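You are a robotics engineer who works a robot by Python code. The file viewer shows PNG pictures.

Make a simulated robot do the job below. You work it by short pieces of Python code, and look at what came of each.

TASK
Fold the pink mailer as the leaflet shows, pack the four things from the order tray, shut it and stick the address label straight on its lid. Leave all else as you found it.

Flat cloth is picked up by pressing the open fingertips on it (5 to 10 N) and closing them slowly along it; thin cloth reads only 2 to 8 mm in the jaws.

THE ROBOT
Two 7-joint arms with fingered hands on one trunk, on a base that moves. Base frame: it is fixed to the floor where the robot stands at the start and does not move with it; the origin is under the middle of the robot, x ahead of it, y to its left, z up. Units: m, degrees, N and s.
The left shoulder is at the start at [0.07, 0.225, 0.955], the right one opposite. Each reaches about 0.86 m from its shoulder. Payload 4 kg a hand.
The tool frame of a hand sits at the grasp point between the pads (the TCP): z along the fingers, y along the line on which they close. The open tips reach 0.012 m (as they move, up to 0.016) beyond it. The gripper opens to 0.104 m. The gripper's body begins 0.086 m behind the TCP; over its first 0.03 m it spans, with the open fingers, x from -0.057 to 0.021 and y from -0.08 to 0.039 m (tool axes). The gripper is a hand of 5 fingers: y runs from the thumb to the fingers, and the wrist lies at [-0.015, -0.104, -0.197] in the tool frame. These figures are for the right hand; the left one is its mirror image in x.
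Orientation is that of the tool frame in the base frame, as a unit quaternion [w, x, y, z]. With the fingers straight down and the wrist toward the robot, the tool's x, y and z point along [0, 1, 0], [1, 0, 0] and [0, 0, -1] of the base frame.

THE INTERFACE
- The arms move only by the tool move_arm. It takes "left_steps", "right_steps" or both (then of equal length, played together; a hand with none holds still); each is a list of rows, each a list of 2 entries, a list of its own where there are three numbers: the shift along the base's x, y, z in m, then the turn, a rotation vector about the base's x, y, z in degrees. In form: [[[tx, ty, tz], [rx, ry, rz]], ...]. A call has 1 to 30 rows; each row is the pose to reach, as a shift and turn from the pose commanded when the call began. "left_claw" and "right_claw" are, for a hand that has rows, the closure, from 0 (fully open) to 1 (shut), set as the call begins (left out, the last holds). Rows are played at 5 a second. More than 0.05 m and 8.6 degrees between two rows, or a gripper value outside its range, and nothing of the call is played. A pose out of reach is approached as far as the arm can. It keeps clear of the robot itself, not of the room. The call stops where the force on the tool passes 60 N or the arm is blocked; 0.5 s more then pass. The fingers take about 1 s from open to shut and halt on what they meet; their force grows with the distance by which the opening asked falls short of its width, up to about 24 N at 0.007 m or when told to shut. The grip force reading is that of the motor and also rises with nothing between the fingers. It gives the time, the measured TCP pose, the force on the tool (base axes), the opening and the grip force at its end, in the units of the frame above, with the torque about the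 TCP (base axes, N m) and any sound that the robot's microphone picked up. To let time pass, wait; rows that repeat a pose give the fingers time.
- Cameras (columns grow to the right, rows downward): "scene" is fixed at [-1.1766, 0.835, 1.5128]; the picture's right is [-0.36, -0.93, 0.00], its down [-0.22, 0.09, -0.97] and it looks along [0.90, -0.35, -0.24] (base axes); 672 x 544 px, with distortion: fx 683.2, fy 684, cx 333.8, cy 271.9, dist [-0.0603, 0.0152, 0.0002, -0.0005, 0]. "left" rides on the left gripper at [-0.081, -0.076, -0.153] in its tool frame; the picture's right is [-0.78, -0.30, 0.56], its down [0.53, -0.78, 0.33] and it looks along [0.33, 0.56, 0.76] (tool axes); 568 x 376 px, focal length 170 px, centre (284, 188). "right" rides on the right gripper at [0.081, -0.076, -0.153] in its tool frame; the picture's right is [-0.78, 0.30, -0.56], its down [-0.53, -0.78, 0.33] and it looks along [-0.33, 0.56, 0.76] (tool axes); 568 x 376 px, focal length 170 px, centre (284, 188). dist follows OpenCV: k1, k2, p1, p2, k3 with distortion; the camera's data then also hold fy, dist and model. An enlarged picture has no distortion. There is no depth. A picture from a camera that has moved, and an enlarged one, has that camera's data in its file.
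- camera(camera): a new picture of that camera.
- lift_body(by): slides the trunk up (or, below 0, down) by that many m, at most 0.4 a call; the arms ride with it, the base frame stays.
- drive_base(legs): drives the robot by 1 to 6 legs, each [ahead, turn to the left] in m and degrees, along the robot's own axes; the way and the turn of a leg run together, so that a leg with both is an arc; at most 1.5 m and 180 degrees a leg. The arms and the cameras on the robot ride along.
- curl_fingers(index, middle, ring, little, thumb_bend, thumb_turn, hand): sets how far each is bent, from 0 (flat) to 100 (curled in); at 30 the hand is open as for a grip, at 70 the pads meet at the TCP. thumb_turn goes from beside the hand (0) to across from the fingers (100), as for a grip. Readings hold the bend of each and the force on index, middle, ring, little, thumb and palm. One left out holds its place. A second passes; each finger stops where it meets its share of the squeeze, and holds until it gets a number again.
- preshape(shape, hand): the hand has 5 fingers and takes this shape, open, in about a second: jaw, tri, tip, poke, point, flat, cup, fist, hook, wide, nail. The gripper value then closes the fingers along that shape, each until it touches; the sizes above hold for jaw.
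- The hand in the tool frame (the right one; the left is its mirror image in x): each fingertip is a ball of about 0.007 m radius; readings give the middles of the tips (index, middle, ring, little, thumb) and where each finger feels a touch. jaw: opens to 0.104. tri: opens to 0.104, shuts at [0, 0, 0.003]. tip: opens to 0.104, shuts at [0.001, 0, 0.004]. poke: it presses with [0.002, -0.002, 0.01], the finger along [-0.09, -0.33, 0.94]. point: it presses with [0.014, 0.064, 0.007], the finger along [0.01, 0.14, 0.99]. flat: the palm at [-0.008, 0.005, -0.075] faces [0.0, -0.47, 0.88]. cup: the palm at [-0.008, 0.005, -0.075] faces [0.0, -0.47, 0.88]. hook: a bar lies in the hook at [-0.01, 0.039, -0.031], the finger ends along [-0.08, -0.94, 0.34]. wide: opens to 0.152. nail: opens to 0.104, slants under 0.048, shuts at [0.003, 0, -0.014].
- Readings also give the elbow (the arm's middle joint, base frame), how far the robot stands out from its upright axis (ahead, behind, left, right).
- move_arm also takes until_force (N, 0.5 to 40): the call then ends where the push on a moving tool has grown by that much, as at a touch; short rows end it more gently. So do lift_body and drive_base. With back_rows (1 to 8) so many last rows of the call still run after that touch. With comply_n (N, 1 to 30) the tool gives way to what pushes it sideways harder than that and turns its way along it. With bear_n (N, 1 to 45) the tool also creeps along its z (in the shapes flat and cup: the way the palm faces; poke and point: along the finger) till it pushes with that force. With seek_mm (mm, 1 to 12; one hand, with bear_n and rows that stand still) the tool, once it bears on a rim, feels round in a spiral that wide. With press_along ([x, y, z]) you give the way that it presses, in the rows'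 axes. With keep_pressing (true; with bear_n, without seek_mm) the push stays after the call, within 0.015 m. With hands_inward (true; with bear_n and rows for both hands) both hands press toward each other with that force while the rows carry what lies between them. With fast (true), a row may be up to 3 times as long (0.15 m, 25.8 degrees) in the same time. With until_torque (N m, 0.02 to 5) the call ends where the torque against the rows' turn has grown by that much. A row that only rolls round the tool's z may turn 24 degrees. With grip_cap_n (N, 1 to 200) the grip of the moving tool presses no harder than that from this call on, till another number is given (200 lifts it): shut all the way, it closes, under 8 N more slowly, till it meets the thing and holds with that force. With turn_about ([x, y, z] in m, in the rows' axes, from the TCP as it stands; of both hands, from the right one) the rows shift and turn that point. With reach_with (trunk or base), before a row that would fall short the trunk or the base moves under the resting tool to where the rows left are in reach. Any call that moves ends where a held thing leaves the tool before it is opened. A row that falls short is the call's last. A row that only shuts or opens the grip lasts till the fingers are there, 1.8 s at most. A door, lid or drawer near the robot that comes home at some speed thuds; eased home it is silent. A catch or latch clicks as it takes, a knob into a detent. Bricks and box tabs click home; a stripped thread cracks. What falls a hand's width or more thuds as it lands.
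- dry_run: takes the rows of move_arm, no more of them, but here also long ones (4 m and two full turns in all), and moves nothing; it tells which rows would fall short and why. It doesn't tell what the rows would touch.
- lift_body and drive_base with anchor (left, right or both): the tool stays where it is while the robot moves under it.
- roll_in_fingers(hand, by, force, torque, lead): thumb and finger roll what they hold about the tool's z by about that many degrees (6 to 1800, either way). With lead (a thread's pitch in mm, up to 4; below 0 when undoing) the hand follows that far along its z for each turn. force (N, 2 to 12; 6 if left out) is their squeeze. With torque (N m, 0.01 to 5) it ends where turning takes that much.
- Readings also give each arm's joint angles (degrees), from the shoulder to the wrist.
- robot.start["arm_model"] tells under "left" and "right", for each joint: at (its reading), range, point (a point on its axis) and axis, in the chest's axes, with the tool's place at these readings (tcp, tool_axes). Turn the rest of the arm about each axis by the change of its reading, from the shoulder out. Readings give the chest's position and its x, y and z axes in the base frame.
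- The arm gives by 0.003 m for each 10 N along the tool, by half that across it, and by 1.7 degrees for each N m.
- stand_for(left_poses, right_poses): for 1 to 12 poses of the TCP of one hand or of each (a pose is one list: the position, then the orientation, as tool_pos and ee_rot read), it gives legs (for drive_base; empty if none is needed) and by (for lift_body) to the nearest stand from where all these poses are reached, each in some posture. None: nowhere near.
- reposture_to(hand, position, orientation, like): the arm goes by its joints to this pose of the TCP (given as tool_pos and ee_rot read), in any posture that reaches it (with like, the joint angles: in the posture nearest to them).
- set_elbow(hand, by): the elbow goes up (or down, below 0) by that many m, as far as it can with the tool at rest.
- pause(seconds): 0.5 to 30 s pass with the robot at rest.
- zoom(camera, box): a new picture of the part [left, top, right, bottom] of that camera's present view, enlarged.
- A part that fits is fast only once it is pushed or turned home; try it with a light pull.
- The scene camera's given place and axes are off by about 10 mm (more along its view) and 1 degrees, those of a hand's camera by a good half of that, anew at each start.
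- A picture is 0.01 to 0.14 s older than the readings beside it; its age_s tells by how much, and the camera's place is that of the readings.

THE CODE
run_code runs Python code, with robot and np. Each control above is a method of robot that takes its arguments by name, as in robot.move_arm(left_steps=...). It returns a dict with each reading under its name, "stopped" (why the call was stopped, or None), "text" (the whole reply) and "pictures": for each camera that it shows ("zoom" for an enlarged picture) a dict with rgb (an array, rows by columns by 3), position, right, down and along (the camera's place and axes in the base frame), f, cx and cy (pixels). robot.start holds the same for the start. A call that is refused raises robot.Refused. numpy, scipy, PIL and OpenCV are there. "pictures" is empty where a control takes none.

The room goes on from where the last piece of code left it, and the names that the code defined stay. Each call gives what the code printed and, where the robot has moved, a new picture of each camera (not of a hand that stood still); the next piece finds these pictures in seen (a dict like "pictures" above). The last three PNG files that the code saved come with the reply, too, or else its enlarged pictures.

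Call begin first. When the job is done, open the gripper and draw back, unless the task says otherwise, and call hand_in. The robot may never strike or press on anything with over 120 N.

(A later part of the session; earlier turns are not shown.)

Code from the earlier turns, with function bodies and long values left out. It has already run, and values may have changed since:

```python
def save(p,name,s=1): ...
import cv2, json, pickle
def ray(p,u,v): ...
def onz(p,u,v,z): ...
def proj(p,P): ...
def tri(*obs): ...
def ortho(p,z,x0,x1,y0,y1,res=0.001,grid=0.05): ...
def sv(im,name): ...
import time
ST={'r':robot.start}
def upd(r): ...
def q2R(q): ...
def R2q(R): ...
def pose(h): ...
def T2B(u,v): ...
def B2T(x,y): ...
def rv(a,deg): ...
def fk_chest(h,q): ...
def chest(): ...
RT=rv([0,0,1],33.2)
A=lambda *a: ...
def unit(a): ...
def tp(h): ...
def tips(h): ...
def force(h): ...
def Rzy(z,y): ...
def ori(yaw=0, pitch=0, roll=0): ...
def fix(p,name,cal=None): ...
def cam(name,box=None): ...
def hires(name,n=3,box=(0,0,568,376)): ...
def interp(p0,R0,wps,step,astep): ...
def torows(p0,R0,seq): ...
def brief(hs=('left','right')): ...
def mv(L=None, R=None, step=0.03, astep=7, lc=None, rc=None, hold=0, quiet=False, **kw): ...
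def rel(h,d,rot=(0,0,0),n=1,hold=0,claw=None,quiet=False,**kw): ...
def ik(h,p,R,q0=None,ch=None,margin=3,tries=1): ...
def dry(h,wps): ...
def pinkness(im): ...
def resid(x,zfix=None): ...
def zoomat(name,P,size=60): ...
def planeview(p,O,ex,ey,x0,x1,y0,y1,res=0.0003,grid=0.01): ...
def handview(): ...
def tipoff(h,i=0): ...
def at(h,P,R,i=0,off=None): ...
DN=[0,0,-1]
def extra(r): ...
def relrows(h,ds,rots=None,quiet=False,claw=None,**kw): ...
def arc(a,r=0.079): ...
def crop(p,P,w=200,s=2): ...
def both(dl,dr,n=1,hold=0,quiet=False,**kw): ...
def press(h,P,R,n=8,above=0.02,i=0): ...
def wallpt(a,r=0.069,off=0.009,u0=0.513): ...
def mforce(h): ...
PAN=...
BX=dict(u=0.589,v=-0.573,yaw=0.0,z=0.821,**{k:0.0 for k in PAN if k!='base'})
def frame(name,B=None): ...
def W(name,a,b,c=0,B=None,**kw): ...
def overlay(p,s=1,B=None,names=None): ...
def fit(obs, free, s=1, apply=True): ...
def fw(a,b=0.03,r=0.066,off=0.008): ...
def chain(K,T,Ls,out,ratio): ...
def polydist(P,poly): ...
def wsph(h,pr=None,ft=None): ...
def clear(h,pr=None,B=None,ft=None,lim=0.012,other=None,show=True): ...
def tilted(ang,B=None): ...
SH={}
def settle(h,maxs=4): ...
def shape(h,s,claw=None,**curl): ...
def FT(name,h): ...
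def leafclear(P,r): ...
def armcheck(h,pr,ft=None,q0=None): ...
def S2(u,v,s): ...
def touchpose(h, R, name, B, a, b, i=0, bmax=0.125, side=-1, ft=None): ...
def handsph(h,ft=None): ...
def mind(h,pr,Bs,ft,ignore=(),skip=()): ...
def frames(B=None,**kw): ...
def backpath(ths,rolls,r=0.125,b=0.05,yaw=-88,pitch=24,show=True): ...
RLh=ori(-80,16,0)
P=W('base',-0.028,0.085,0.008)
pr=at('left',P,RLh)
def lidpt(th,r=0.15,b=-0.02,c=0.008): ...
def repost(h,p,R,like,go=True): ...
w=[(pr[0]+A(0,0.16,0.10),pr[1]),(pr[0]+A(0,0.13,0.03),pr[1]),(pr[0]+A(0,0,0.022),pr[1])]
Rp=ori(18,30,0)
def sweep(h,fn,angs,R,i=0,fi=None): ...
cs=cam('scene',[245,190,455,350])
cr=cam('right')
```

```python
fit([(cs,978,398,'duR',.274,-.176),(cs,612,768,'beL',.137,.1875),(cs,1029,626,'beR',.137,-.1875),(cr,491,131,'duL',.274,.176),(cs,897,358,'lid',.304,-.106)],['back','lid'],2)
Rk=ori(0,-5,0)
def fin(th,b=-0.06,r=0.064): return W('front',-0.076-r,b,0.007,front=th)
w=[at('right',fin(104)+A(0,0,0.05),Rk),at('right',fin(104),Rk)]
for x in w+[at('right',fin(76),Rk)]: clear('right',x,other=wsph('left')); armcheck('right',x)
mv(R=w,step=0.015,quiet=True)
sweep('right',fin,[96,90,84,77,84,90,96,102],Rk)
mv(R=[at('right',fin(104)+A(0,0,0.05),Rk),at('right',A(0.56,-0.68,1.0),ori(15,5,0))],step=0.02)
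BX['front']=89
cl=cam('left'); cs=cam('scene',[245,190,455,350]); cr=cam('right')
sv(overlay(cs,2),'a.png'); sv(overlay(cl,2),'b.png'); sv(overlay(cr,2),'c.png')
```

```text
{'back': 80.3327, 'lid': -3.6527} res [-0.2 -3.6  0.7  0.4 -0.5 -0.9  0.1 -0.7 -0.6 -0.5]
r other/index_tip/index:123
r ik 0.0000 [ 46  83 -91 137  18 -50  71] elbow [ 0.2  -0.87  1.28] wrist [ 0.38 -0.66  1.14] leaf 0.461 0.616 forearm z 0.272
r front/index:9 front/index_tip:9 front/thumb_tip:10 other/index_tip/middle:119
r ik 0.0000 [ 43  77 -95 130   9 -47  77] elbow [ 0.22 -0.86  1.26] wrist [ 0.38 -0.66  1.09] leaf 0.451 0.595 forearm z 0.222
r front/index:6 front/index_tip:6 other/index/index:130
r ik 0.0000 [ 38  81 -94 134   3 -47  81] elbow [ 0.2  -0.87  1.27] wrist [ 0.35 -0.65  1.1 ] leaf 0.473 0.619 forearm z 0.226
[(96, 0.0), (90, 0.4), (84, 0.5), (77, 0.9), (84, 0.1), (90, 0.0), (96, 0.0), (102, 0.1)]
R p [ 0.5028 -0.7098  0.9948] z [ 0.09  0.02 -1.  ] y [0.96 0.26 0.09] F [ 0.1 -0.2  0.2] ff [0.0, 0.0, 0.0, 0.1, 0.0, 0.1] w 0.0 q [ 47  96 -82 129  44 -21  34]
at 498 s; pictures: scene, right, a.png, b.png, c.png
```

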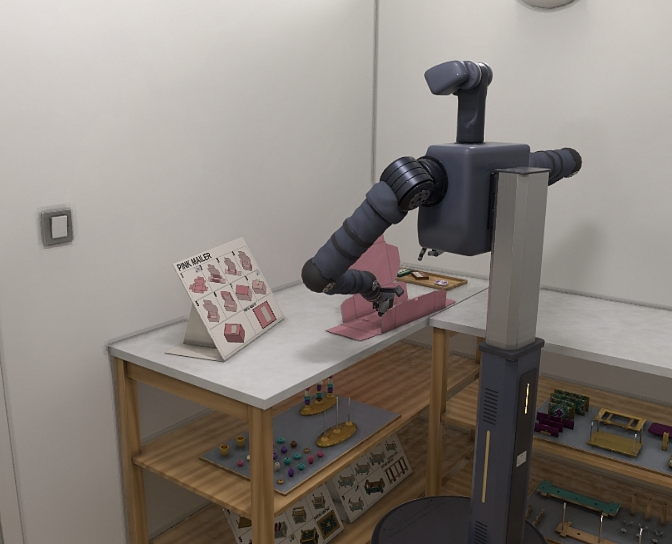

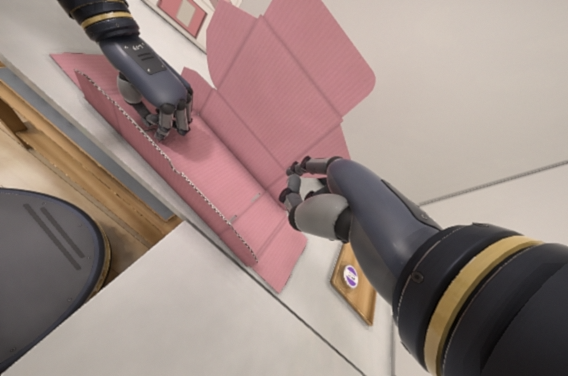

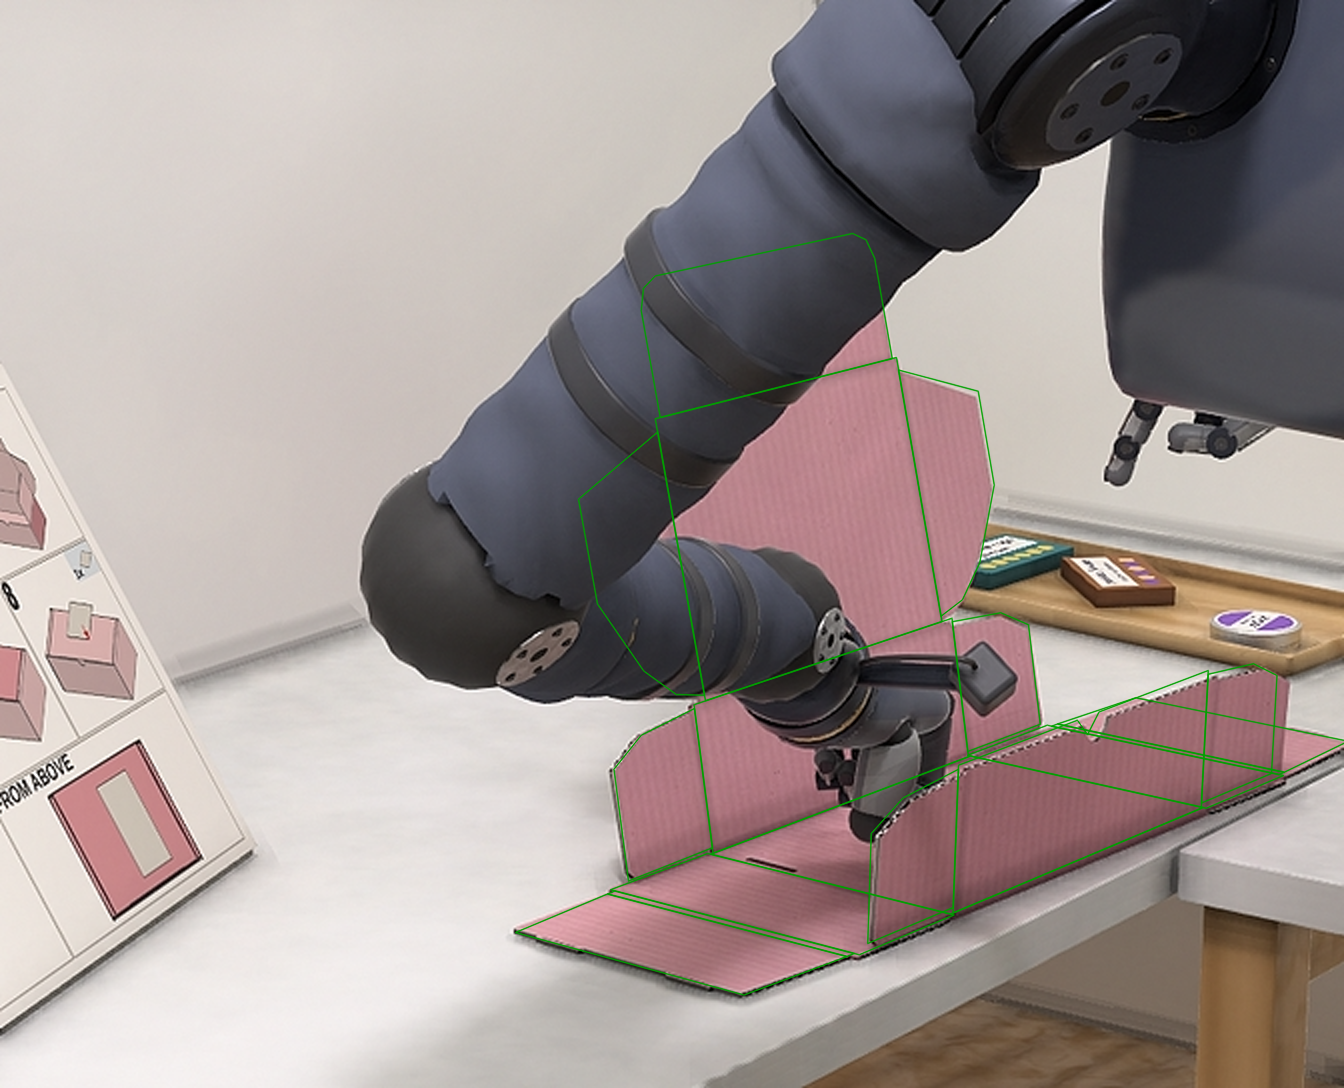

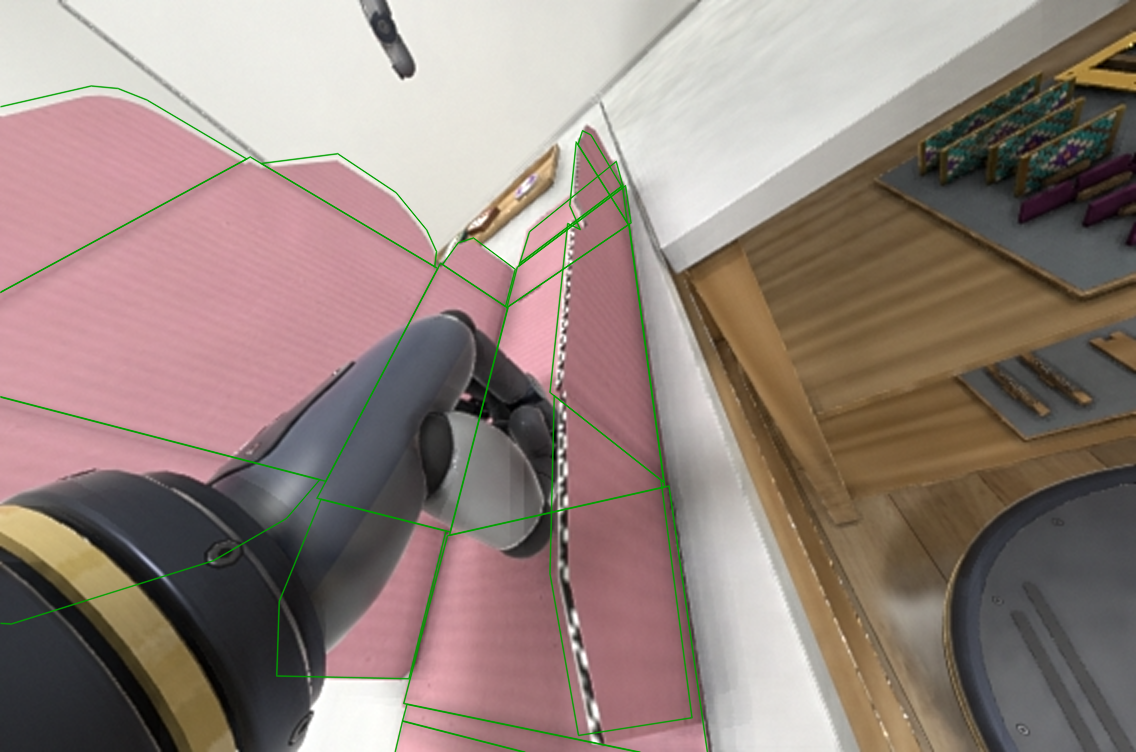

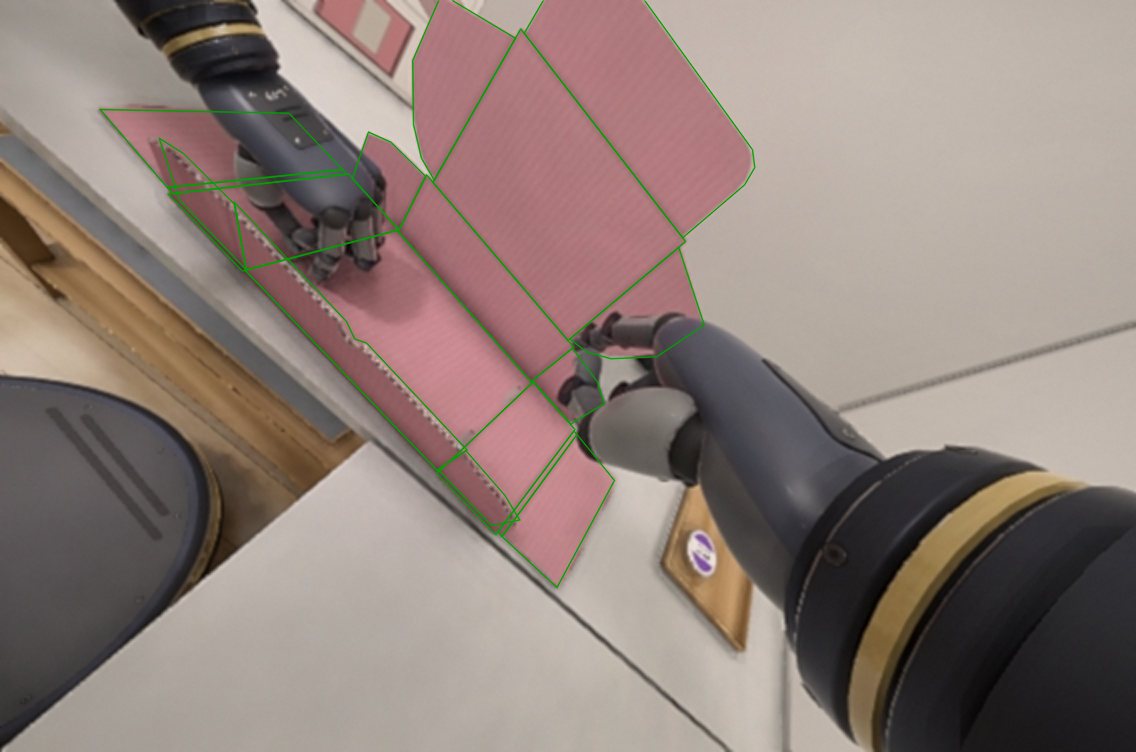

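```python
BX['front']=86
rel('left',[0,0.003,0.025],n=2,quiet=True)
p,R=tp('left'); mv(L=[(p+A(0,0.12,0.01),R),(p+A(-0.02,0.16,0.12),R)],step=0.02,quiet=True)
Rl=ori(BX['yaw']-3,5,0); Rr_=ori(BX['yaw']+3,5,0)
Pl=W('feL',-0.076-0.050,0.145); Pr=W('feR',-0.076-0.050,-0.145)
mv(L=(Pl+A(0,0,0.09),Rl),R=(Pr+A(0,0,0.09),Rr_))
for h in ('left','right'): upd(robot.preshape(shape='tip',hand=h))
both([0,0,0],[0,0,0],hold=8,left_claw=0.55,right_claw=0.55,quiet=True); settle('left')
SH['tip55']=shape('right',None); print(SH['tip55'])
clear('left',(Pl,Rl)); clear('right',(Pr,Rr_),other=wsph('left',(Pl,Rl)))
D=A(0.005,0.13,0); armcheck('left',(Pl+D,Rl)); armcheck('right',(Pr+D,Rr_))
```

```text
L p [ 0.5196 -0.4214  0.96  ] z [ 0.08 -0.01 -1.  ] y [ 0.99 -0.13  0.08] F [-0.1  0.6 -0.2] ff [0.0, 0.0, 0.0, 0.0, 0.0, 0.1] w 0.0 q [  19    5  -72  119  -22 -108   66]
R p [ 0.4954 -0.7095  0.9619] z [ 0.09 -0.01 -1.  ] y [ 1.   -0.02  0.09] F [0.8 0.1 0.1] ff [0.0, 0.0, 0.0, 0.0, 0.1, 0.0] w 0.0 q [ 49  92 -92 132  10 -34  76]
[[-0.0004  0.0298  0.0038]
 [-0.0089 -0.0045 -0.0469]
 [-0.0257 -0.0074 -0.0543]
 [-0.0361 -0.0073 -0.0613]
 [-0.0007 -0.0309  0.0023]]
l feL/middle_tip:2 feL/middle:2 feL/ring_tip:10 feL/ring:10
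r feR/middle_tip:2 feR/middle:2 feR/ring_tip:10 feR/ring:10 other/cam/cam:84
l ik 0.0001 [  9  32 -71 125 -22 -86  76] elbow [0.37 0.05 1.04] wrist [ 0.41 -0.26  1.06] leaf 0.289 0.398 forearm z 0.172
r ik 0.0000 [  41   64 -100  127  -11  -59   93] elbow [ 0.27 -0.84  1.2 ] wrist [ 0.38 -0.59  1.06] leaf 0.413 0.549 forearm z 0.188
at 511 s; pictures: scene, right, left
```

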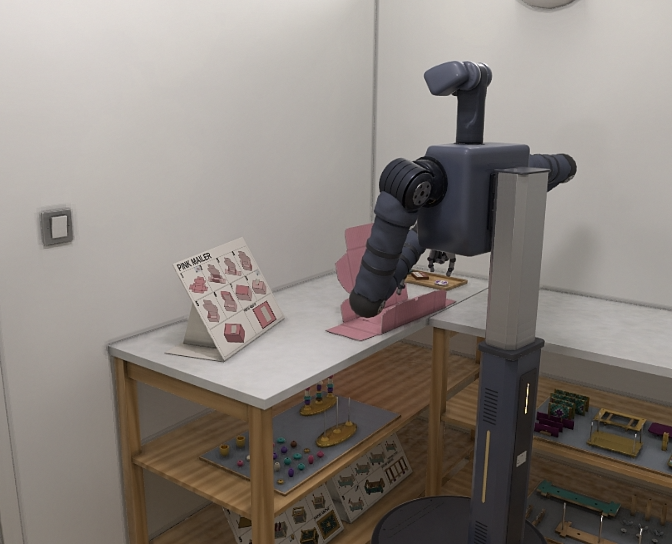

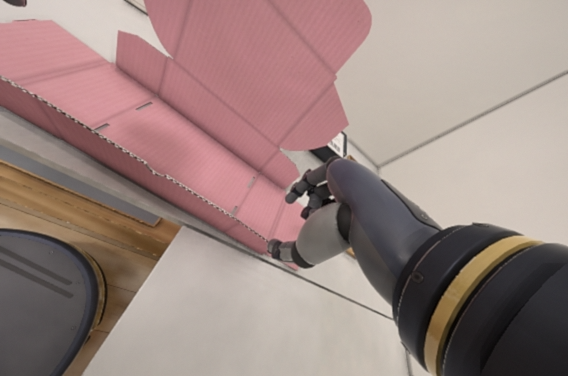

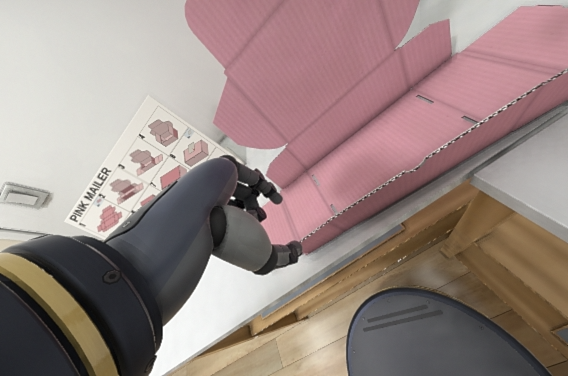

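```python
Pl=W('feL',-0.076-0.055,0.14); Pr=W('feR',-0.076-0.055,-0.14)
mv(L=(Pl,Rl),R=(Pr,Rr_),step=0.015,hold=1)
both([0,0,0],[0,0,0],hold=8,left_claw=1.0,right_claw=1.0,grip_cap_n=9)
B2=dict(BX,u=0.592,v=-0.44,yaw=0)
dl=W('feL',-0.131,0.14,0,B2)-Pl; dr=W('feR',-0.131,-0.14,0,B2)-Pr; Q=rv([0,0,1],-BX['yaw'])
pl,Rl_=tp('left'); pr_,Rr2=tp('right')
mv(L=[(pl+dl*t+A(0,0,0.002),rv([0,0,1],-BX['yaw']*t)@Rl_) for t in np.linspace(0.05,1,20)],R=[(pr_+dr*t+A(0,0,0.002),rv([0,0,1],-BX['yaw']*t)@Rr2) for t in np.linspace(0.05,1,20)],hold=2)
both([0,0,-0.002],[0,0,-0.002],hold=6,left_claw=0.55,right_claw=0.55,quiet=True)
both([0,0,0.06],[0,0,0.06],n=4,quiet=True)
mv(L=(A(0.54,-0.20,0.97),ori(-30,5,0)),R=(A(0.52,-0.66,0.97),ori(25,5,0)))
BX.update(B2)
cl=cam('left'); cs=cam('scene',[215,190,425,360]); cr=cam('right')
sv(overlay(cs,2),'a.png'); sv(overlay(cl,2),'b.png'); sv(overlay(cr,2),'c.png')
```

```text
L p [ 0.5159 -0.4261  0.8744] z [ 0.09 -0.01 -1.  ] y [ 0.99 -0.12  0.09] F [-0.9  0.  -0.1] ff [0.1, 0.0, 0.1, 0.0, 0.0, 0.0] w 0.0454 q [ 15   8 -75 107 -25 -94  75]
R p [ 0.4949 -0.702   0.8751] z [ 0.09 -0.   -1.  ] y [ 1.   -0.03  0.09] F [ 0.4 -0.3 -0.2] ff [0.1, 0.1, 0.1, 0.0, 0.0, 0.1] w 0.0462 q [ 44  80 -99 120 -12 -34  95]
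L p [ 0.5161 -0.4262  0.8746] z [ 0.09 -0.01 -1.  ] y [ 0.99 -0.12  0.09] F [0.6 0.3 0.9] ff [7.7, 0.0, 0.0, 0.0, 7.6, 0.0] w 0.0016 q [ 15   8 -75 107 -25 -94  75]
R p [ 0.4949 -0.7022  0.8751] z [ 0.09 -0.   -1.  ] y [ 1.   -0.03  0.09] F [-0.3 -0.5  0.1] ff [8.5, 0.0, 0.0, 0.0, 8.8, 0.0] w 0.0 q [ 44  81 -99 120 -12 -34  95]
L p [ 0.5098 -0.3016  0.8794] z [ 0.09 -0.01 -1.  ] y [ 0.99 -0.05  0.09] F [-0.4 -3.4 -0.2] ff [7.8, 0.0, 0.1, 0.0, 7.7, 0.0] w 0.0016 q [  8  28 -72 125 -25 -93  78]
R p [ 0.5128 -0.578   0.8787] z [ 0.08  0.01 -1.  ] y [1.   0.04 0.08] F [-0.9  4.4 -0.6] ff [8.9, 0.0, 0.0, 0.0, 8.6, 0.0] w 0.0001 q [  46   65 -101  127   -8  -54   89]
  >> left hand out of reach, approached as far as the arm can: row 3 (row 3: joint 4 at its end (1 is at the shoulder); short by 0.007 m and 2.0 degrees)
L p [ 0.5317 -0.2323  0.9575] z [ 0.08 -0.03 -1.  ] y [ 0.93 -0.36  0.09] F [ 1.1  0.4 -0.3] ff [0.0, 0.1, 0.1, 0.0, 0.0, 0.1] w 0.0467 q [ 14  51 -64 144  -4 -81  66]
R p [ 0.518  -0.6415  0.9612] z [ 0.09  0.04 -1.  ] y [0.94 0.34 0.09] F [0.7 0.4 0.7] ff [0.0, 0.0, 0.0, 0.1, 0.1, 0.0] w 0.0457 q [  61   84 -100  130   25  -28   50]
at 525 s; pictures: scene, right, left, a.png, b.png, c.png
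```

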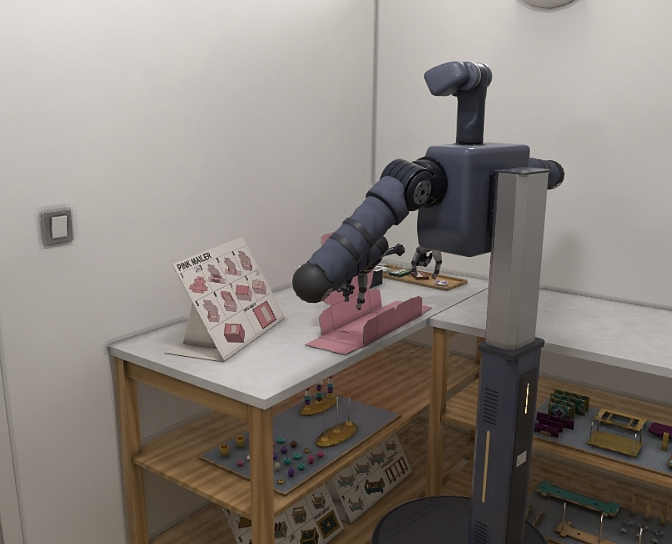

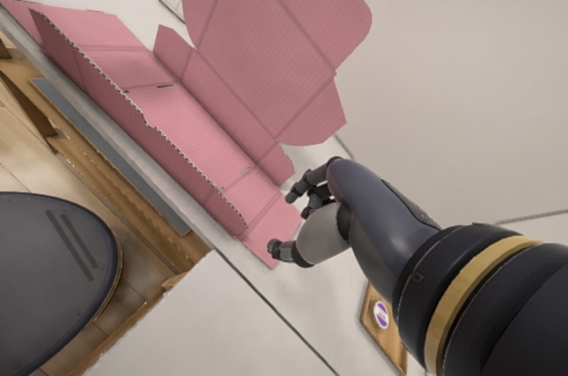

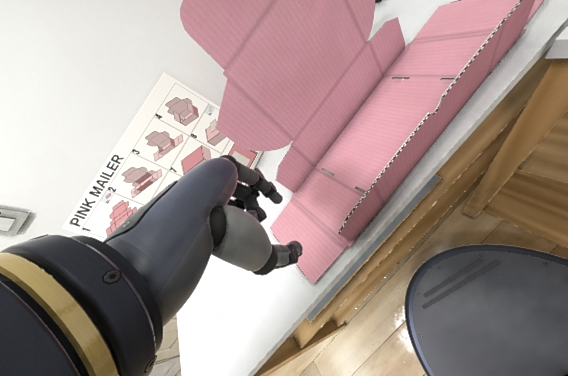

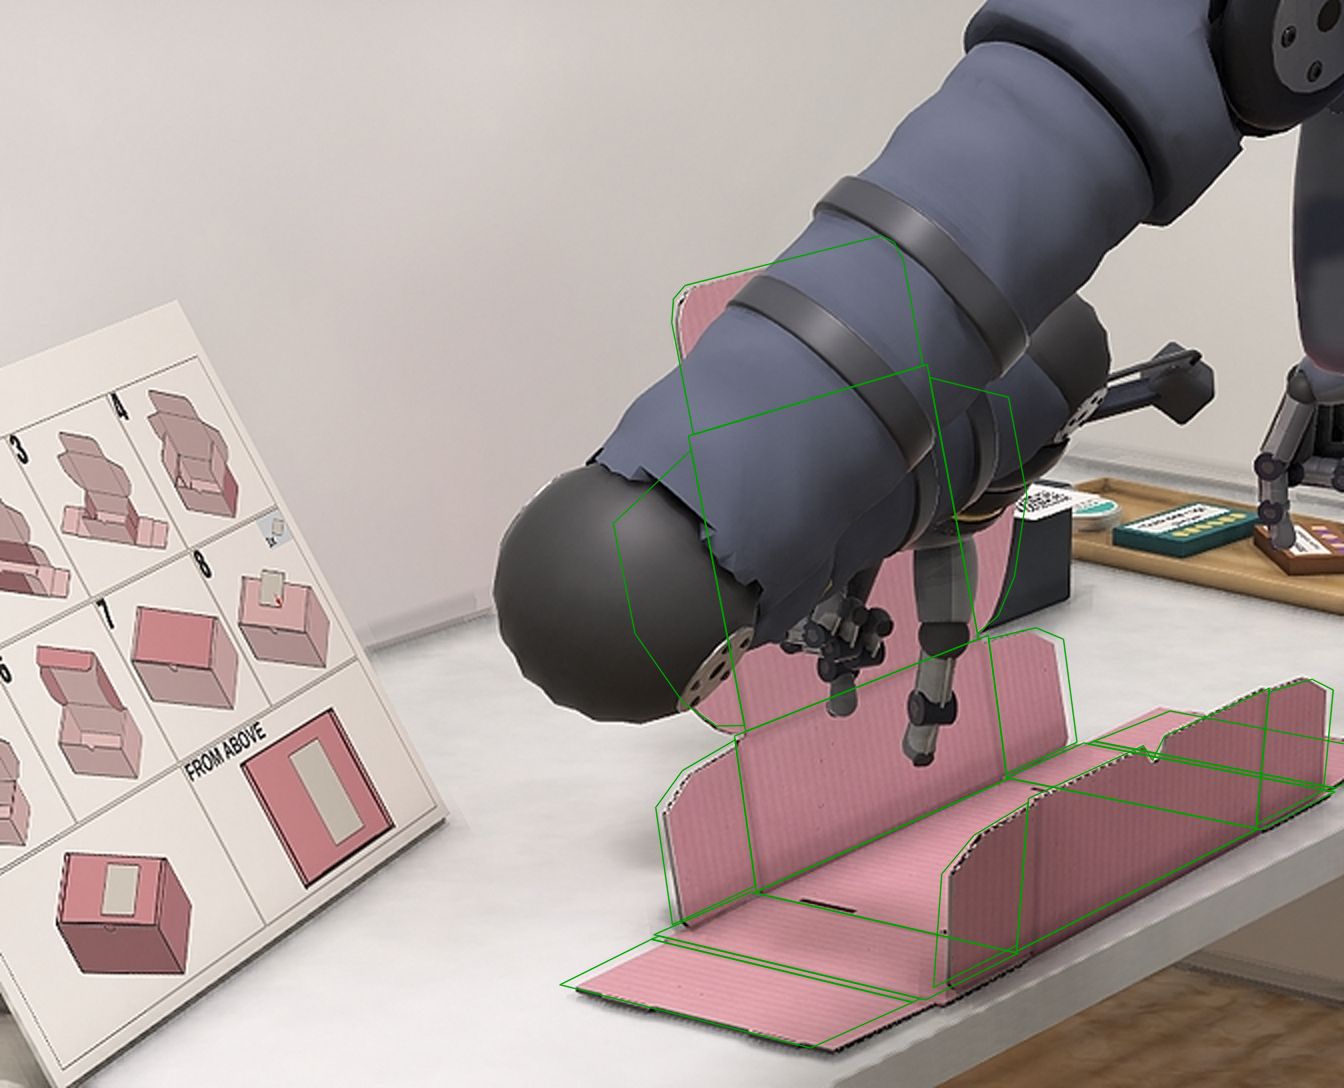

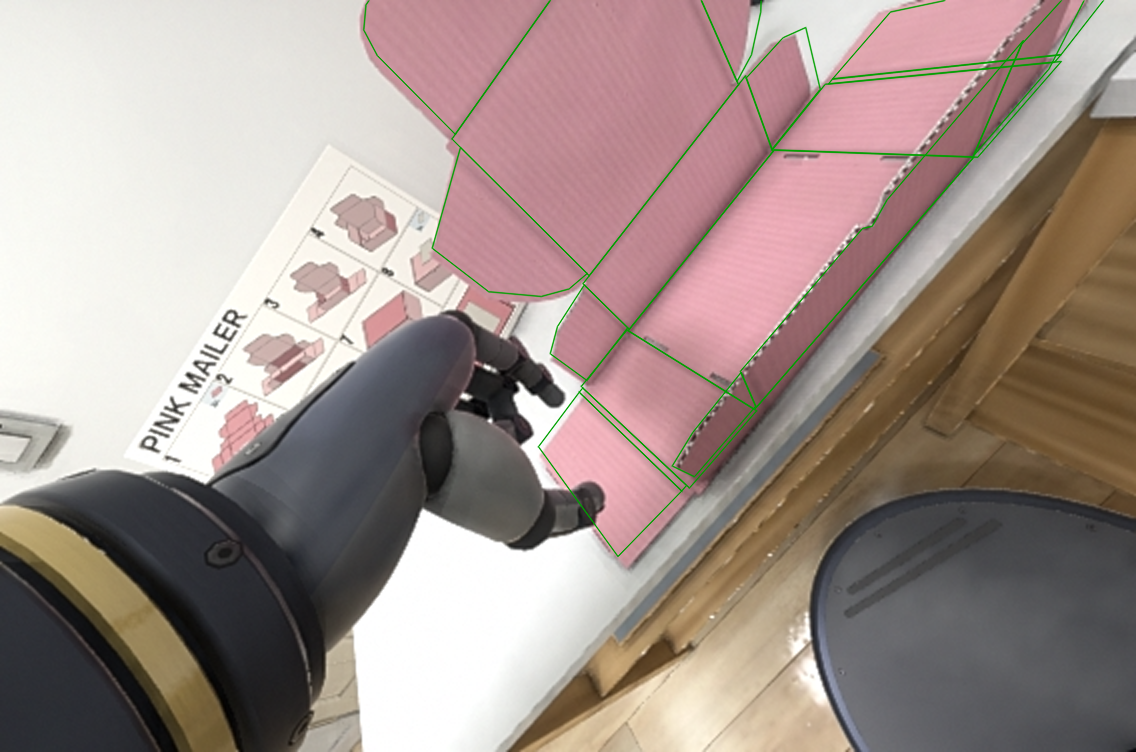

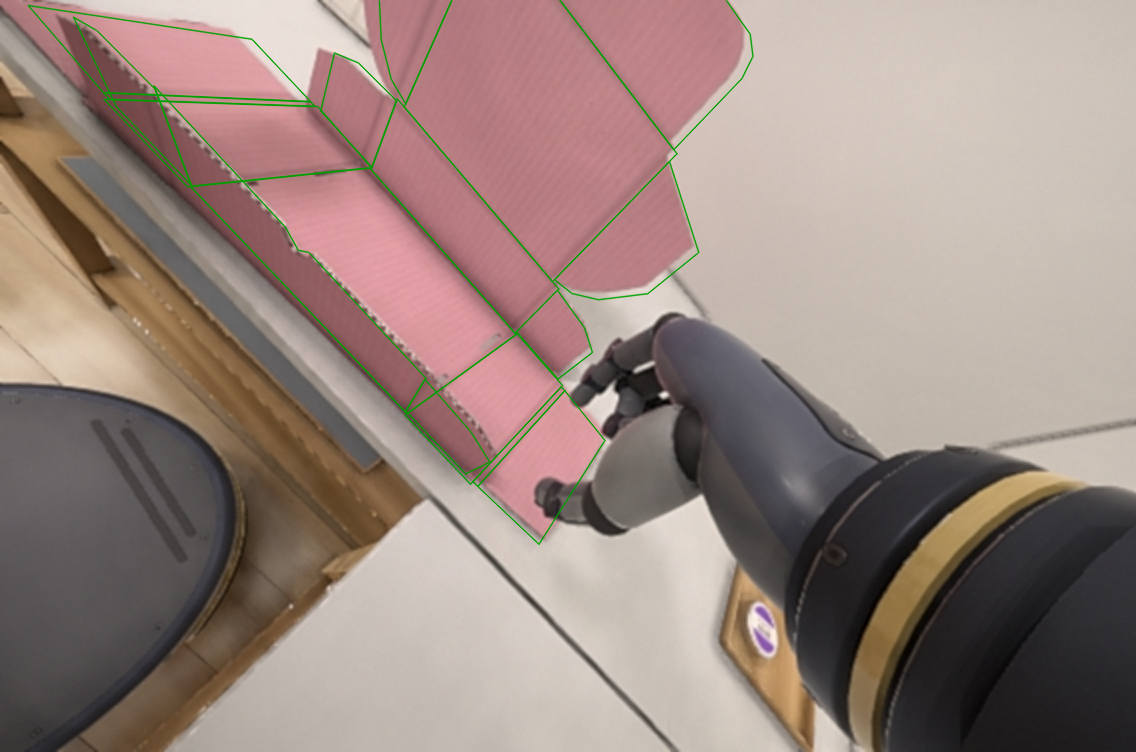

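```python
def clipnear(p,P):
    z=(P-p['position'])@p['along']-0.02; out=[]
    for i in range(len(P)):
        j=(i+1)%len(P)
        if z[i]>0: out.append(P[i])
        if (z[i]>0)!=(z[j]>0): out.append(P[i]+(P[j]-P[i])*z[i]/(z[i]-z[j]))
    return np.array(out)
def rmask(p,B,ss=3):
    Hh,Ww=p['rgb'].shape[:2]; m=np.zeros((Hh*ss,Ww*ss),np.uint8)
    for k in PAN:
        R,t=frame(k,B); P=np.c_[np.array(PAN[k][3]),np.zeros(len(PAN[k][3]))]@R.T+t; P=clipnear(p,P)
        if len(P)<3: continue
        uv=np.clip((proj(p,P)+0.5)*ss-0.5,-20000,20000); cv2.fillPoly(m,[np.round(uv*16).astype(np.int32)],255,cv2.LINE_8,4)
    return cv2.resize(m,(Ww,Hh),interpolation=cv2.INTER_AREA).astype(np.float32)/255
def obsmask(p):
    f=p['rgb'].astype(np.float32); s=f.sum(2)+20; pk=((f[...,0]-f[...,1])/s>0.075)&(f[...,2]>f[...,1]-4)
    unk=(~pk)&(f.mean(2)<125); unk=cv2.morphologyEx(unk.astype(np.uint8),cv2.MORPH_OPEN,np.ones((4,4),np.uint8))
    for h in ('left','right'):
        for s_ in wsph(h)[0]:
            z=(s_[:3]-p['position'])@p['along']
            if z>0.03 and np.linalg.norm(s_[:3]-p['position'])>0.06:
                uv=proj(p,s_[:3])[0]
                if np.abs(uv).max()<3000: cv2.circle(unk,(int(uv[0]),int(uv[1])),int(p['f']*s_[3]/z*1.2),1,-1)
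    unk=cv2.dilate(unk,np.ones((5,5),np.uint8))>0
    return pk.astype(np.float32),(~unk).astype(np.float32)
def autofit(free,pics=None,sig=(5,1.5)):
    pics=pics or [cam('left'),cam('right')]; O=[obsmask(p) for p in pics]; sc=np.array([0.001 if k in 'uvz' else (0.3 if k in('yaw','pit','rol') else 1.0) for k in free])
    x=np.array([BX.get(k,0) for k in free],float)
    for sg in sig:
        B=dict(BX); B.update(zip(free,x)); M0=[rmask(p,B) for p in pics]
        band=[(np.abs(cv2.GaussianBlur(m,(0,0),sg*1.5)-0.5)<0.49)&(w>0) for m,(o,w) in zip(M0,O)]
        def f(y):
            B=dict(BX); B.update(zip(free,y))
            return np.concatenate([cv2.GaussianBlur((rmask(p,B)-o)*w,(0,0),sg)[b] for p,(o,w),b in zip(pics,O,band)])
        for it in range(4):
            r0=f(x); J=np.stack([(f(x+sc*e)-f(x-sc*e))/2 for e in np.eye(len(x))],1); w=1/(1+(r0/0.25)**2)
            dx=np.linalg.solve((J*w[:,None]).T@J+0.02*np.eye(len(x)),-(J*w[:,None]).T@r0); x=x+np.clip(dx,-6,6)*sc
            if np.abs(dx).max()<0.15: break
    BX.update({k:float(v) for k,v in zip(free,x)}); print({k:round(float(v),4 if k in 'uvz' else 1) for k,v in zip(free,x)},'rms %.3f'%np.sqrt(np.mean(f(x)**2)))
    return pics
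def show(pics=None,name='a.png',s=1.25):
    pics=pics or [cam('left'),cam('right')]; ims=[overlay(p,s) for p in pics]; Hh=max(i.shape[0] for i in ims)
    sv(np.hstack([np.pad(i,((0,Hh-i.shape[0]),(0,0),(0,0))) for i in ims]),name)
t0=time.time(); autofit(['u','v','yaw','back','lid','front'],[cl,cr,cs]); print(time.time()-t0)
r=upd(robot.drive_base(legs=[[0,6]])); print(r['robot x, y, heading'],B2T(*r['robot x, y, heading'][:2]))
brief()
show(autofit(['u','v','yaw','back','lid','front']))
```

```text
{'u': 0.5884, 'v': -0.438, 'yaw': 2.2, 'back': 79.5, 'lid': -1.4, 'front': 86.7} rms 0.182
2.386873960494995
[0.3193, -0.1553, 29.2] [ 0.1821 -0.3048]
L p [ 0.5217 -0.1966  0.9585] z [ 0.09 -0.02 -1.  ] y [ 0.96 -0.26  0.09] F [-0.2  0.  -0.7] ff [0.0, 0.0, 0.0, 0.0, 0.0, 0.1] w 0.0467 q [ 14  51 -64 144  -4 -81  66]
R p [ 0.5524 -0.6049  0.9595] z [ 0.08  0.04 -1.  ] y [0.9  0.43 0.09] F [ 0.8  0.5 -0.5] ff [0.1, 0.1, 0.0, 0.0, 0.0, 0.0] w 0.0457 q [  61   84 -100  130   25  -28   50]
{'u': 0.5892, 'v': -0.4378, 'yaw': 2.1, 'back': 78.6, 'lid': -0.8, 'front': 86.7} rms 0.136
at 526 s; pictures: scene, right, left, a.png
```

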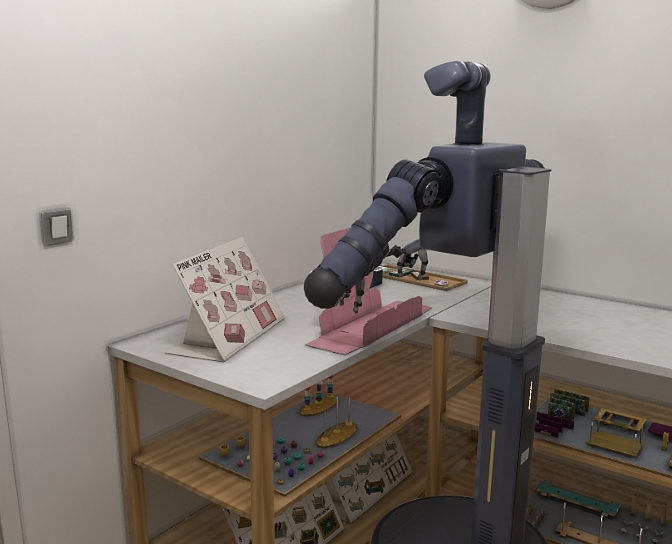

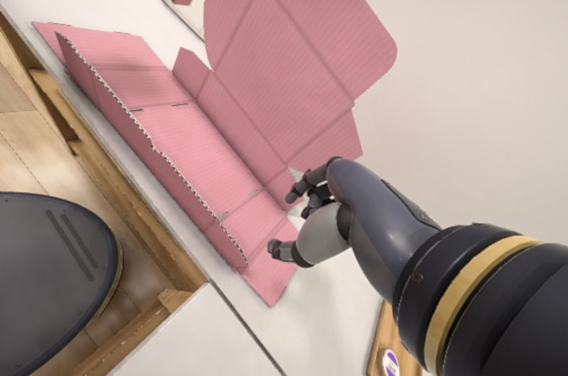

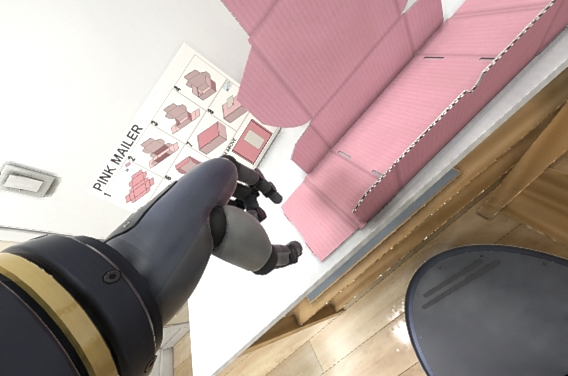

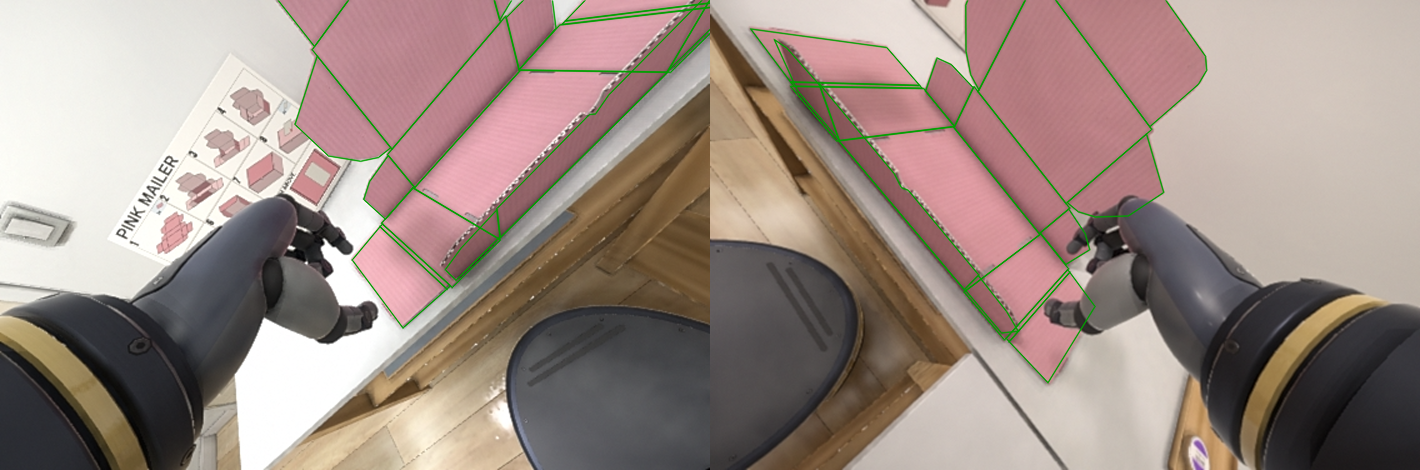

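```python
mv(L=(A(0.58,-0.14,0.97),ori(-70,0,0)),quiet=True)
shape('left','point',index=0,thumb_bend=100,thumb_turn=100); SH['bar']=shape('left',None); print(SH['bar'])
def earpt(ear,ang,B=None,r=0.056,z=0.02):
    s=1 if ear[2]=='L' else -1; sa=1 if ear[0]=='b' else -1
    return W(ear,sa*(0.076+z),s*(0.1155+r),-0.008,B,**{ear:ang})
def earsearch(h,ear,angs,B,yaws,others=None):
    s=1 if h=='left' else -1; out=[]
    for ang in angs:
        F=[frames(B,**{ear:ang})]; res_=[]
        for yaw in yaws:
            for pitch in (-35,-25,-15):
                R=ori(s*yaw+BX['yaw'],pitch,0); pr=at(h,earpt(ear,ang,B),R,off=FT('bar',h)[0])
                d=mind(h,pr,F,FT('bar',h),ignore=('index_tip',),skip=(ear,'soL','soR','base'))
                res_.append((round(d[0]*1000),yaw,pitch,d[1]+'/'+d[2]))
        res_.sort(key=lambda x:-x[0]); print(ang,res_[:5])
Bq=dict(BX,back=86)
earsearch('left','beL',[-5,30,60,90,110,128],Bq,range(-130,-20,12))
earsearch('left','feL',[-5,30,60,90,110,128],dict(Bq,beL=92),range(-130,10,12))
```

```text
[[ 0.0124  0.0985 -0.0277]
 [-0.0101 -0.0069 -0.0568]
 [-0.0251 -0.0094 -0.062 ]
 [-0.0374 -0.0105 -0.0675]
 [ 0.0142  0.0365 -0.0376]]
-5 [(2, -130, -15, 'beL/index'), (1, -118, -15, 'beL/index'), (0, -130, -25, 'beL/index'), (0, -118, -25, 'beL/index'), (0, -106, -15, 'beL/index')]
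30 [(3, -130, -15, 'beL/index'), (3, -118, -15, 'beL/index'), (2, -106, -15, 'beL/index'), (2, -94, -15, 'beL/index'), (1, -82, -15, 'beL/index')]
60 [(3, -130, -15, 'beL/index'), (3, -118, -15, 'beL/index'), (3, -106, -15, 'beL/index'), (3, -94, -15, 'beL/index'), (3, -82, -15, 'beL/index')]
90 [(4, -94, -15, 'beL/index'), (4, -82, -15, 'beL/index'), (4, -70, -15, 'beL/index'), (4, -58, -15, 'beL/index'), (3, -46, -15, 'beL/index')]
110 [(5, -58, -15, 'beL/index'), (4, -82, -15, 'beL/index'), (4, -70, -15, 'beL/index'), (4, -46, -15, 'beL/index'), (4, -34, -15, 'beL/index')]
128 [(5, -58, -15, 'beL/index'), (5, -46, -15, 'beL/index'), (5, -34, -15, 'beL/index'), (5, -22, -15, 'beL/index'), (4, -70, -15, 'beL/index')]
-5 [(3, -10, -15, 'feL/index'), (3, 2, -15, 'feL/index'), (2, -22, -15, 'feL/index'), (1, -46, -15, 'feL/index'), (1, -34, -15, 'feL/index')]
30 [(3, -46, -15, 'feL/index'), (3, -34, -15, 'feL/index'), (3, -22, -15, 'feL/index'), (3, -10, -15, 'feL/index'), (3, 2, -15, 'feL/index')]
60 [(4, -58, -15, 'feL/index'), (4, -46, -15, 'feL/index'), (3, -82, -15, 'feL/index'), (3, -70, -15, 'feL/index'), (3, -34, -15, 'feL/index')]
90 [(4, -106, -15, 'feL/index'), (4, -94, -15, 'feL/index'), (4, -82, -15, 'feL/index'), (4, -70, -15, 'feL/index'), (4, -58, -15, 'feL/index')]
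110 [(4, -106, -15, 'feL/index'), (4, -94, -15, 'feL/index'), (4, -82, -15, 'feL/index'), (4, -70, -15, 'feL/index'), (3, -58, -15, 'feL/index')]
128 [(5, -106, -15, 'feL/index'), (4, -94, -15, 'feL/index'), (4, -82, -15, 'feL/index'), (3, -70, -15, 'feL/index'), (2, -106, -25, 'feL/index')]
at 535 s; pictures: scene, left
```

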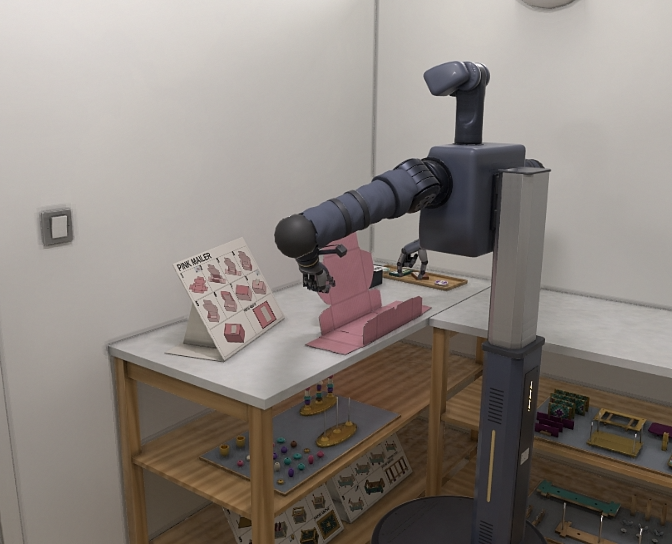

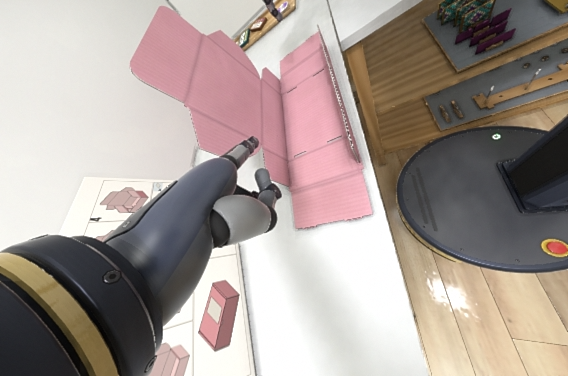

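```python
def earpath(h,ear,B,amax=126,n=18,pitch=-10,a0=-8,z=0.025):
    s=1 if h=='left' else -1; angs=np.linspace(a0,amax,n)
    yaws=np.interp(angs,[0,60,125],[-102,-90,-60] if ear[0]=='b' else [-35,-65,-85])
    return angs,[at(h,earpt(ear,a_,B,z=z),ori(s*y+B['yaw'],pitch,0),off=FT('bar',h)[0]) for a_,y in zip(angs,yaws)]
mv(R=(A(0.53,-0.56,0.98),ori(60,0,0)),rc=0.1,quiet=True); settle('right'); print(ST['r']['right_fingertips'])
RRh=ori(85+BX['yaw'],1,0); Ph=W('base',-0.022,-0.05,0.011)
clear('right',(Ph,RRh),Bq,lim=0.02); armcheck('right',(Ph,RRh))
for ear,B in (('beL',dict(BX,back=82)),('beL',dict(BX,back=92)),('feL',dict(Bq,beL=92))):
    angs,wp=earpath('left',ear,B); q0=None
    for i in (0,4,8,12,15,17):
        print(ear,round(angs[i]),end=' '); clear('left',wp[i],dict(B,**{ear:max(angs[i],0)}),other=wsph('right',(Ph,RRh)),lim=0.008)
        if i in (0,8,17): q0=armcheck('left',wp[i],q0=q0)
```

```text
[[-0.0005, 0.0532, 0.0036], [-0.0084, -0.0043, -0.0477], [-0.0251, -0.0061, -0.0558], [-0.0369, -0.0092, -0.0622], [-0.0002, -0.0547, 0.0031]]
r base/thumb_tip:-2 base/index_tip:0 table/thumb_tip:0 table/index_tip:2 soR/thumb_tip:6 base/index:18
r ik 0.0000 [  61   50 -107   96  107  -29  -67] elbow [ 0.42 -0.79  1.21] wrist [ 0.58 -0.6   1.03] leaf 0.294 0.392 forearm z 0.157
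beL -8 l other/index_tip/index:190
l ik 0.0000 [ 51  35 -76  71  90 -60 -71] elbow [0.5  0.07 1.15] wrist [ 0.73 -0.1   1.05] leaf 0.094 0.106 forearm z 0.176
beL 24 l beL/index_tip:2 beL/index:3 other/index_tip/index:174
beL 55 l beL/index_tip:3 beL/index:5 other/index_tip/index:149
l ik 0.0001 [ 47  45 -79  94  77 -51 -43] elbow [0.46 0.12 1.16] wrist [ 0.65 -0.11  1.05] leaf 0.162 0.189 forearm z 0.184
beL 87 l beL/index_tip:3 beL/index:7 other/index_tip/index:119
beL 110 l beL/index_tip:3 beL/index:8 other/index_tip/index:97
beL 126 l beL/index_tip:2 beL/index:8 other/index_tip/index:86
l ik 0.0000 [ 37  40 -78 109  37 -55  17] elbow [0.44 0.1  1.12] wrist [ 0.55 -0.19  1.05] leaf 0.224 0.293 forearm z 0.185
beL -8 l other/index_tip/index:187
l ik 0.0000 [ 51  36 -76  73  89 -60 -70] elbow [0.5  0.08 1.16] wrist [ 0.73 -0.1   1.05] leaf 0.099 0.111 forearm z 0.179
beL 24 l beL/index_tip:2 beL/index:5 other/index_tip/index:172
beL 55 l beL/index_tip:3 beL/index:7 other/index_tip/index:148
l ik 0.0001 [ 46  45 -79  94  76 -50 -43] elbow [0.46 0.12 1.16] wrist [ 0.64 -0.11  1.05] leaf 0.163 0.190 forearm z 0.177
beL 87 l beL/index_tip:3 beL/index:7 other/index_tip/index:117
beL 110 l beL/index_tip:3 beL/index:7 other/index_tip/index:95
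beL 126 l beL/index_tip:3 beL/index:6 other/index_tip/index:84
l ik 0.0000 [ 35  39 -77 109  35 -55  17] elbow [0.44 0.1  1.11] wrist [ 0.54 -0.19  1.05] leaf 0.225 0.293 forearm z 0.176
feL -8 l other/index_tip/index:170
l ik 0.0000 [  6  49 -75 131  -5 -67  54] elbow [0.31 0.15 1.1 ] wrist [ 0.36 -0.16  1.05] leaf 0.346 0.445 forearm z 0.177
feL 24 l feL/index_tip:2 feL/index:5 other/index_tip/index:160
feL 55 l feL/index_tip:3 feL/index:6 other/index_tip/index:140
l ik 0.0000 [ 30  53 -80 120  31 -49  18] elbow [0.39 0.16 1.15] wrist [ 0.49 -0.12  1.05] leaf 0.267 0.330 forearm z 0.181
feL 87 l feL/index_tip:3 feL/index:7 other/index_tip/index:111
feL 110 l feL/index_tip:3 feL/index:7 other/index_tip/index:88
feL 126 l feL/index_tip:3 feL/index:7 other/index_tip/index:74
l ik 0.0001 [ 45  41 -87 107  55 -48 -12] elbow [0.47 0.1  1.14] wrist [ 0.56 -0.18  1.05] leaf 0.242 0.275 forearm z 0.181
at 537 s; pictures: scene, right
```

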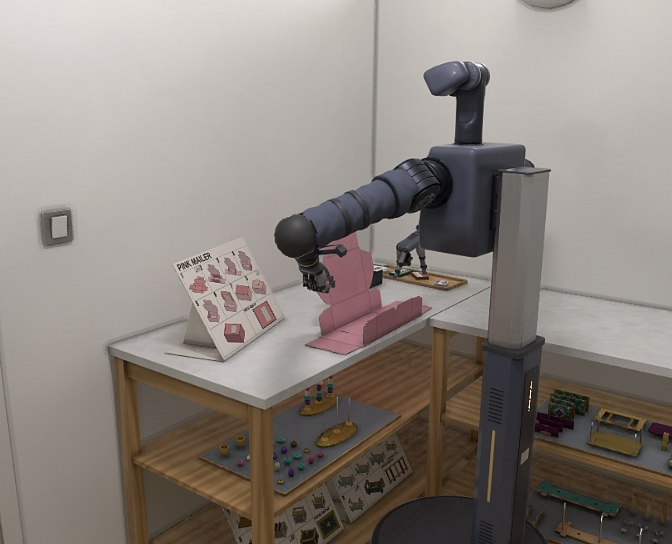

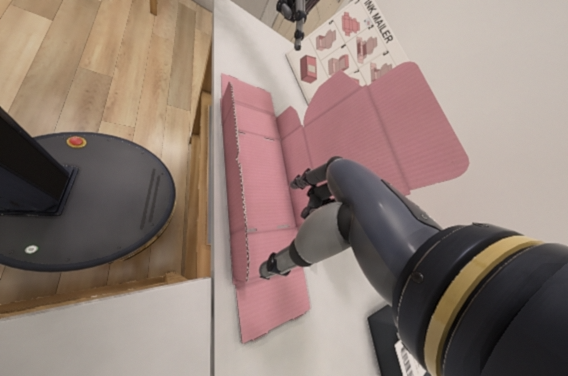

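```python
def hold2(h,P,R,n=15):
    mv(**{h[0].upper():[(P+A(0,0,0.10),R),(P+A(0,0,0.012),R)]},step=0.02,hold=1,quiet=True)
    rel(h,[0,0,-0.02],n=8,until_force=3,quiet=True)
    rel(h,[0,0,0],hold=4,bear_n=n,press_along=DN,keep_pressing=True)
hold2('right',Ph,RRh)
SH['bar']=shape('left',None); print(SH['bar'][0])
def runpath(h,wp,labels,chunks,lim=5,**kw):
    i0=0
    for i in chunks:
        r=mv(**{h[0].upper():wp[i0:i]},step=0.008,astep=5,hold=2,quiet=True,**kw); i0=i
        o='left' if h=='right' else 'right'
        print(round(labels[i-1]),np.round(mforce(h),1),r[h+'_finger forces'],'other',np.round(force(o),1))
        if np.linalg.norm(mforce(h))>lim or r['stopped']: print('halt'); break
    return i
angs,wp=earpath('left','beL',dict(BX,back=82))
p0,R0=wp[0]
mv(L=[(p0+A(0.0,0.05,0.06),R0),(p0+A(0.003,0.04,0),R0),(p0+A(0.003,0,0),R0)],step=0.015,quiet=True)
i=runpath('left',wp,angs,(4,8,12))
BX['beL']=angs[i-1]; show(autofit(['u','v','yaw','back']))
```

```text
STOPPED stopped in row 7 (right hand): the force on the tool changed by as much as was asked; the commanded pose now lies on the row's line, as far along as the tool got
R p [ 0.5726 -0.4867  0.8309] z [ 0.    0.01 -1.  ] y [0.05 1.   0.01] F [-1.7  0.1 14.6] ff [4.1, 0.1, 0.0, 0.0, 10.0, 0.0] w 0.0947 q [  60   49 -104   96  104  -31  -65]
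[ 0.0114  0.0961 -0.0259]
16 [ 0.6 -0.1  0. ] [0.2, 0.1, 0.0, 0.1, 0.0, 0.0] other [-0.5  0.7 13.6]
47 [0.6 0.9 0. ] [1.1, 0.0, 0.1, 0.0, 0.0, 0.1] other [-0.7  0.2 14.7]
79 [ 0.7  0.8 -0.1] [0.7, 0.0, 0.0, 0.1, 0.0, 0.0] other [-0.5  0.7 15.1]
{'u': 0.5878, 'v': -0.4374, 'yaw': 1.2, 'back': 90.1} rms 0.297
at 555 s; pictures: scene, right, left, a.png
```

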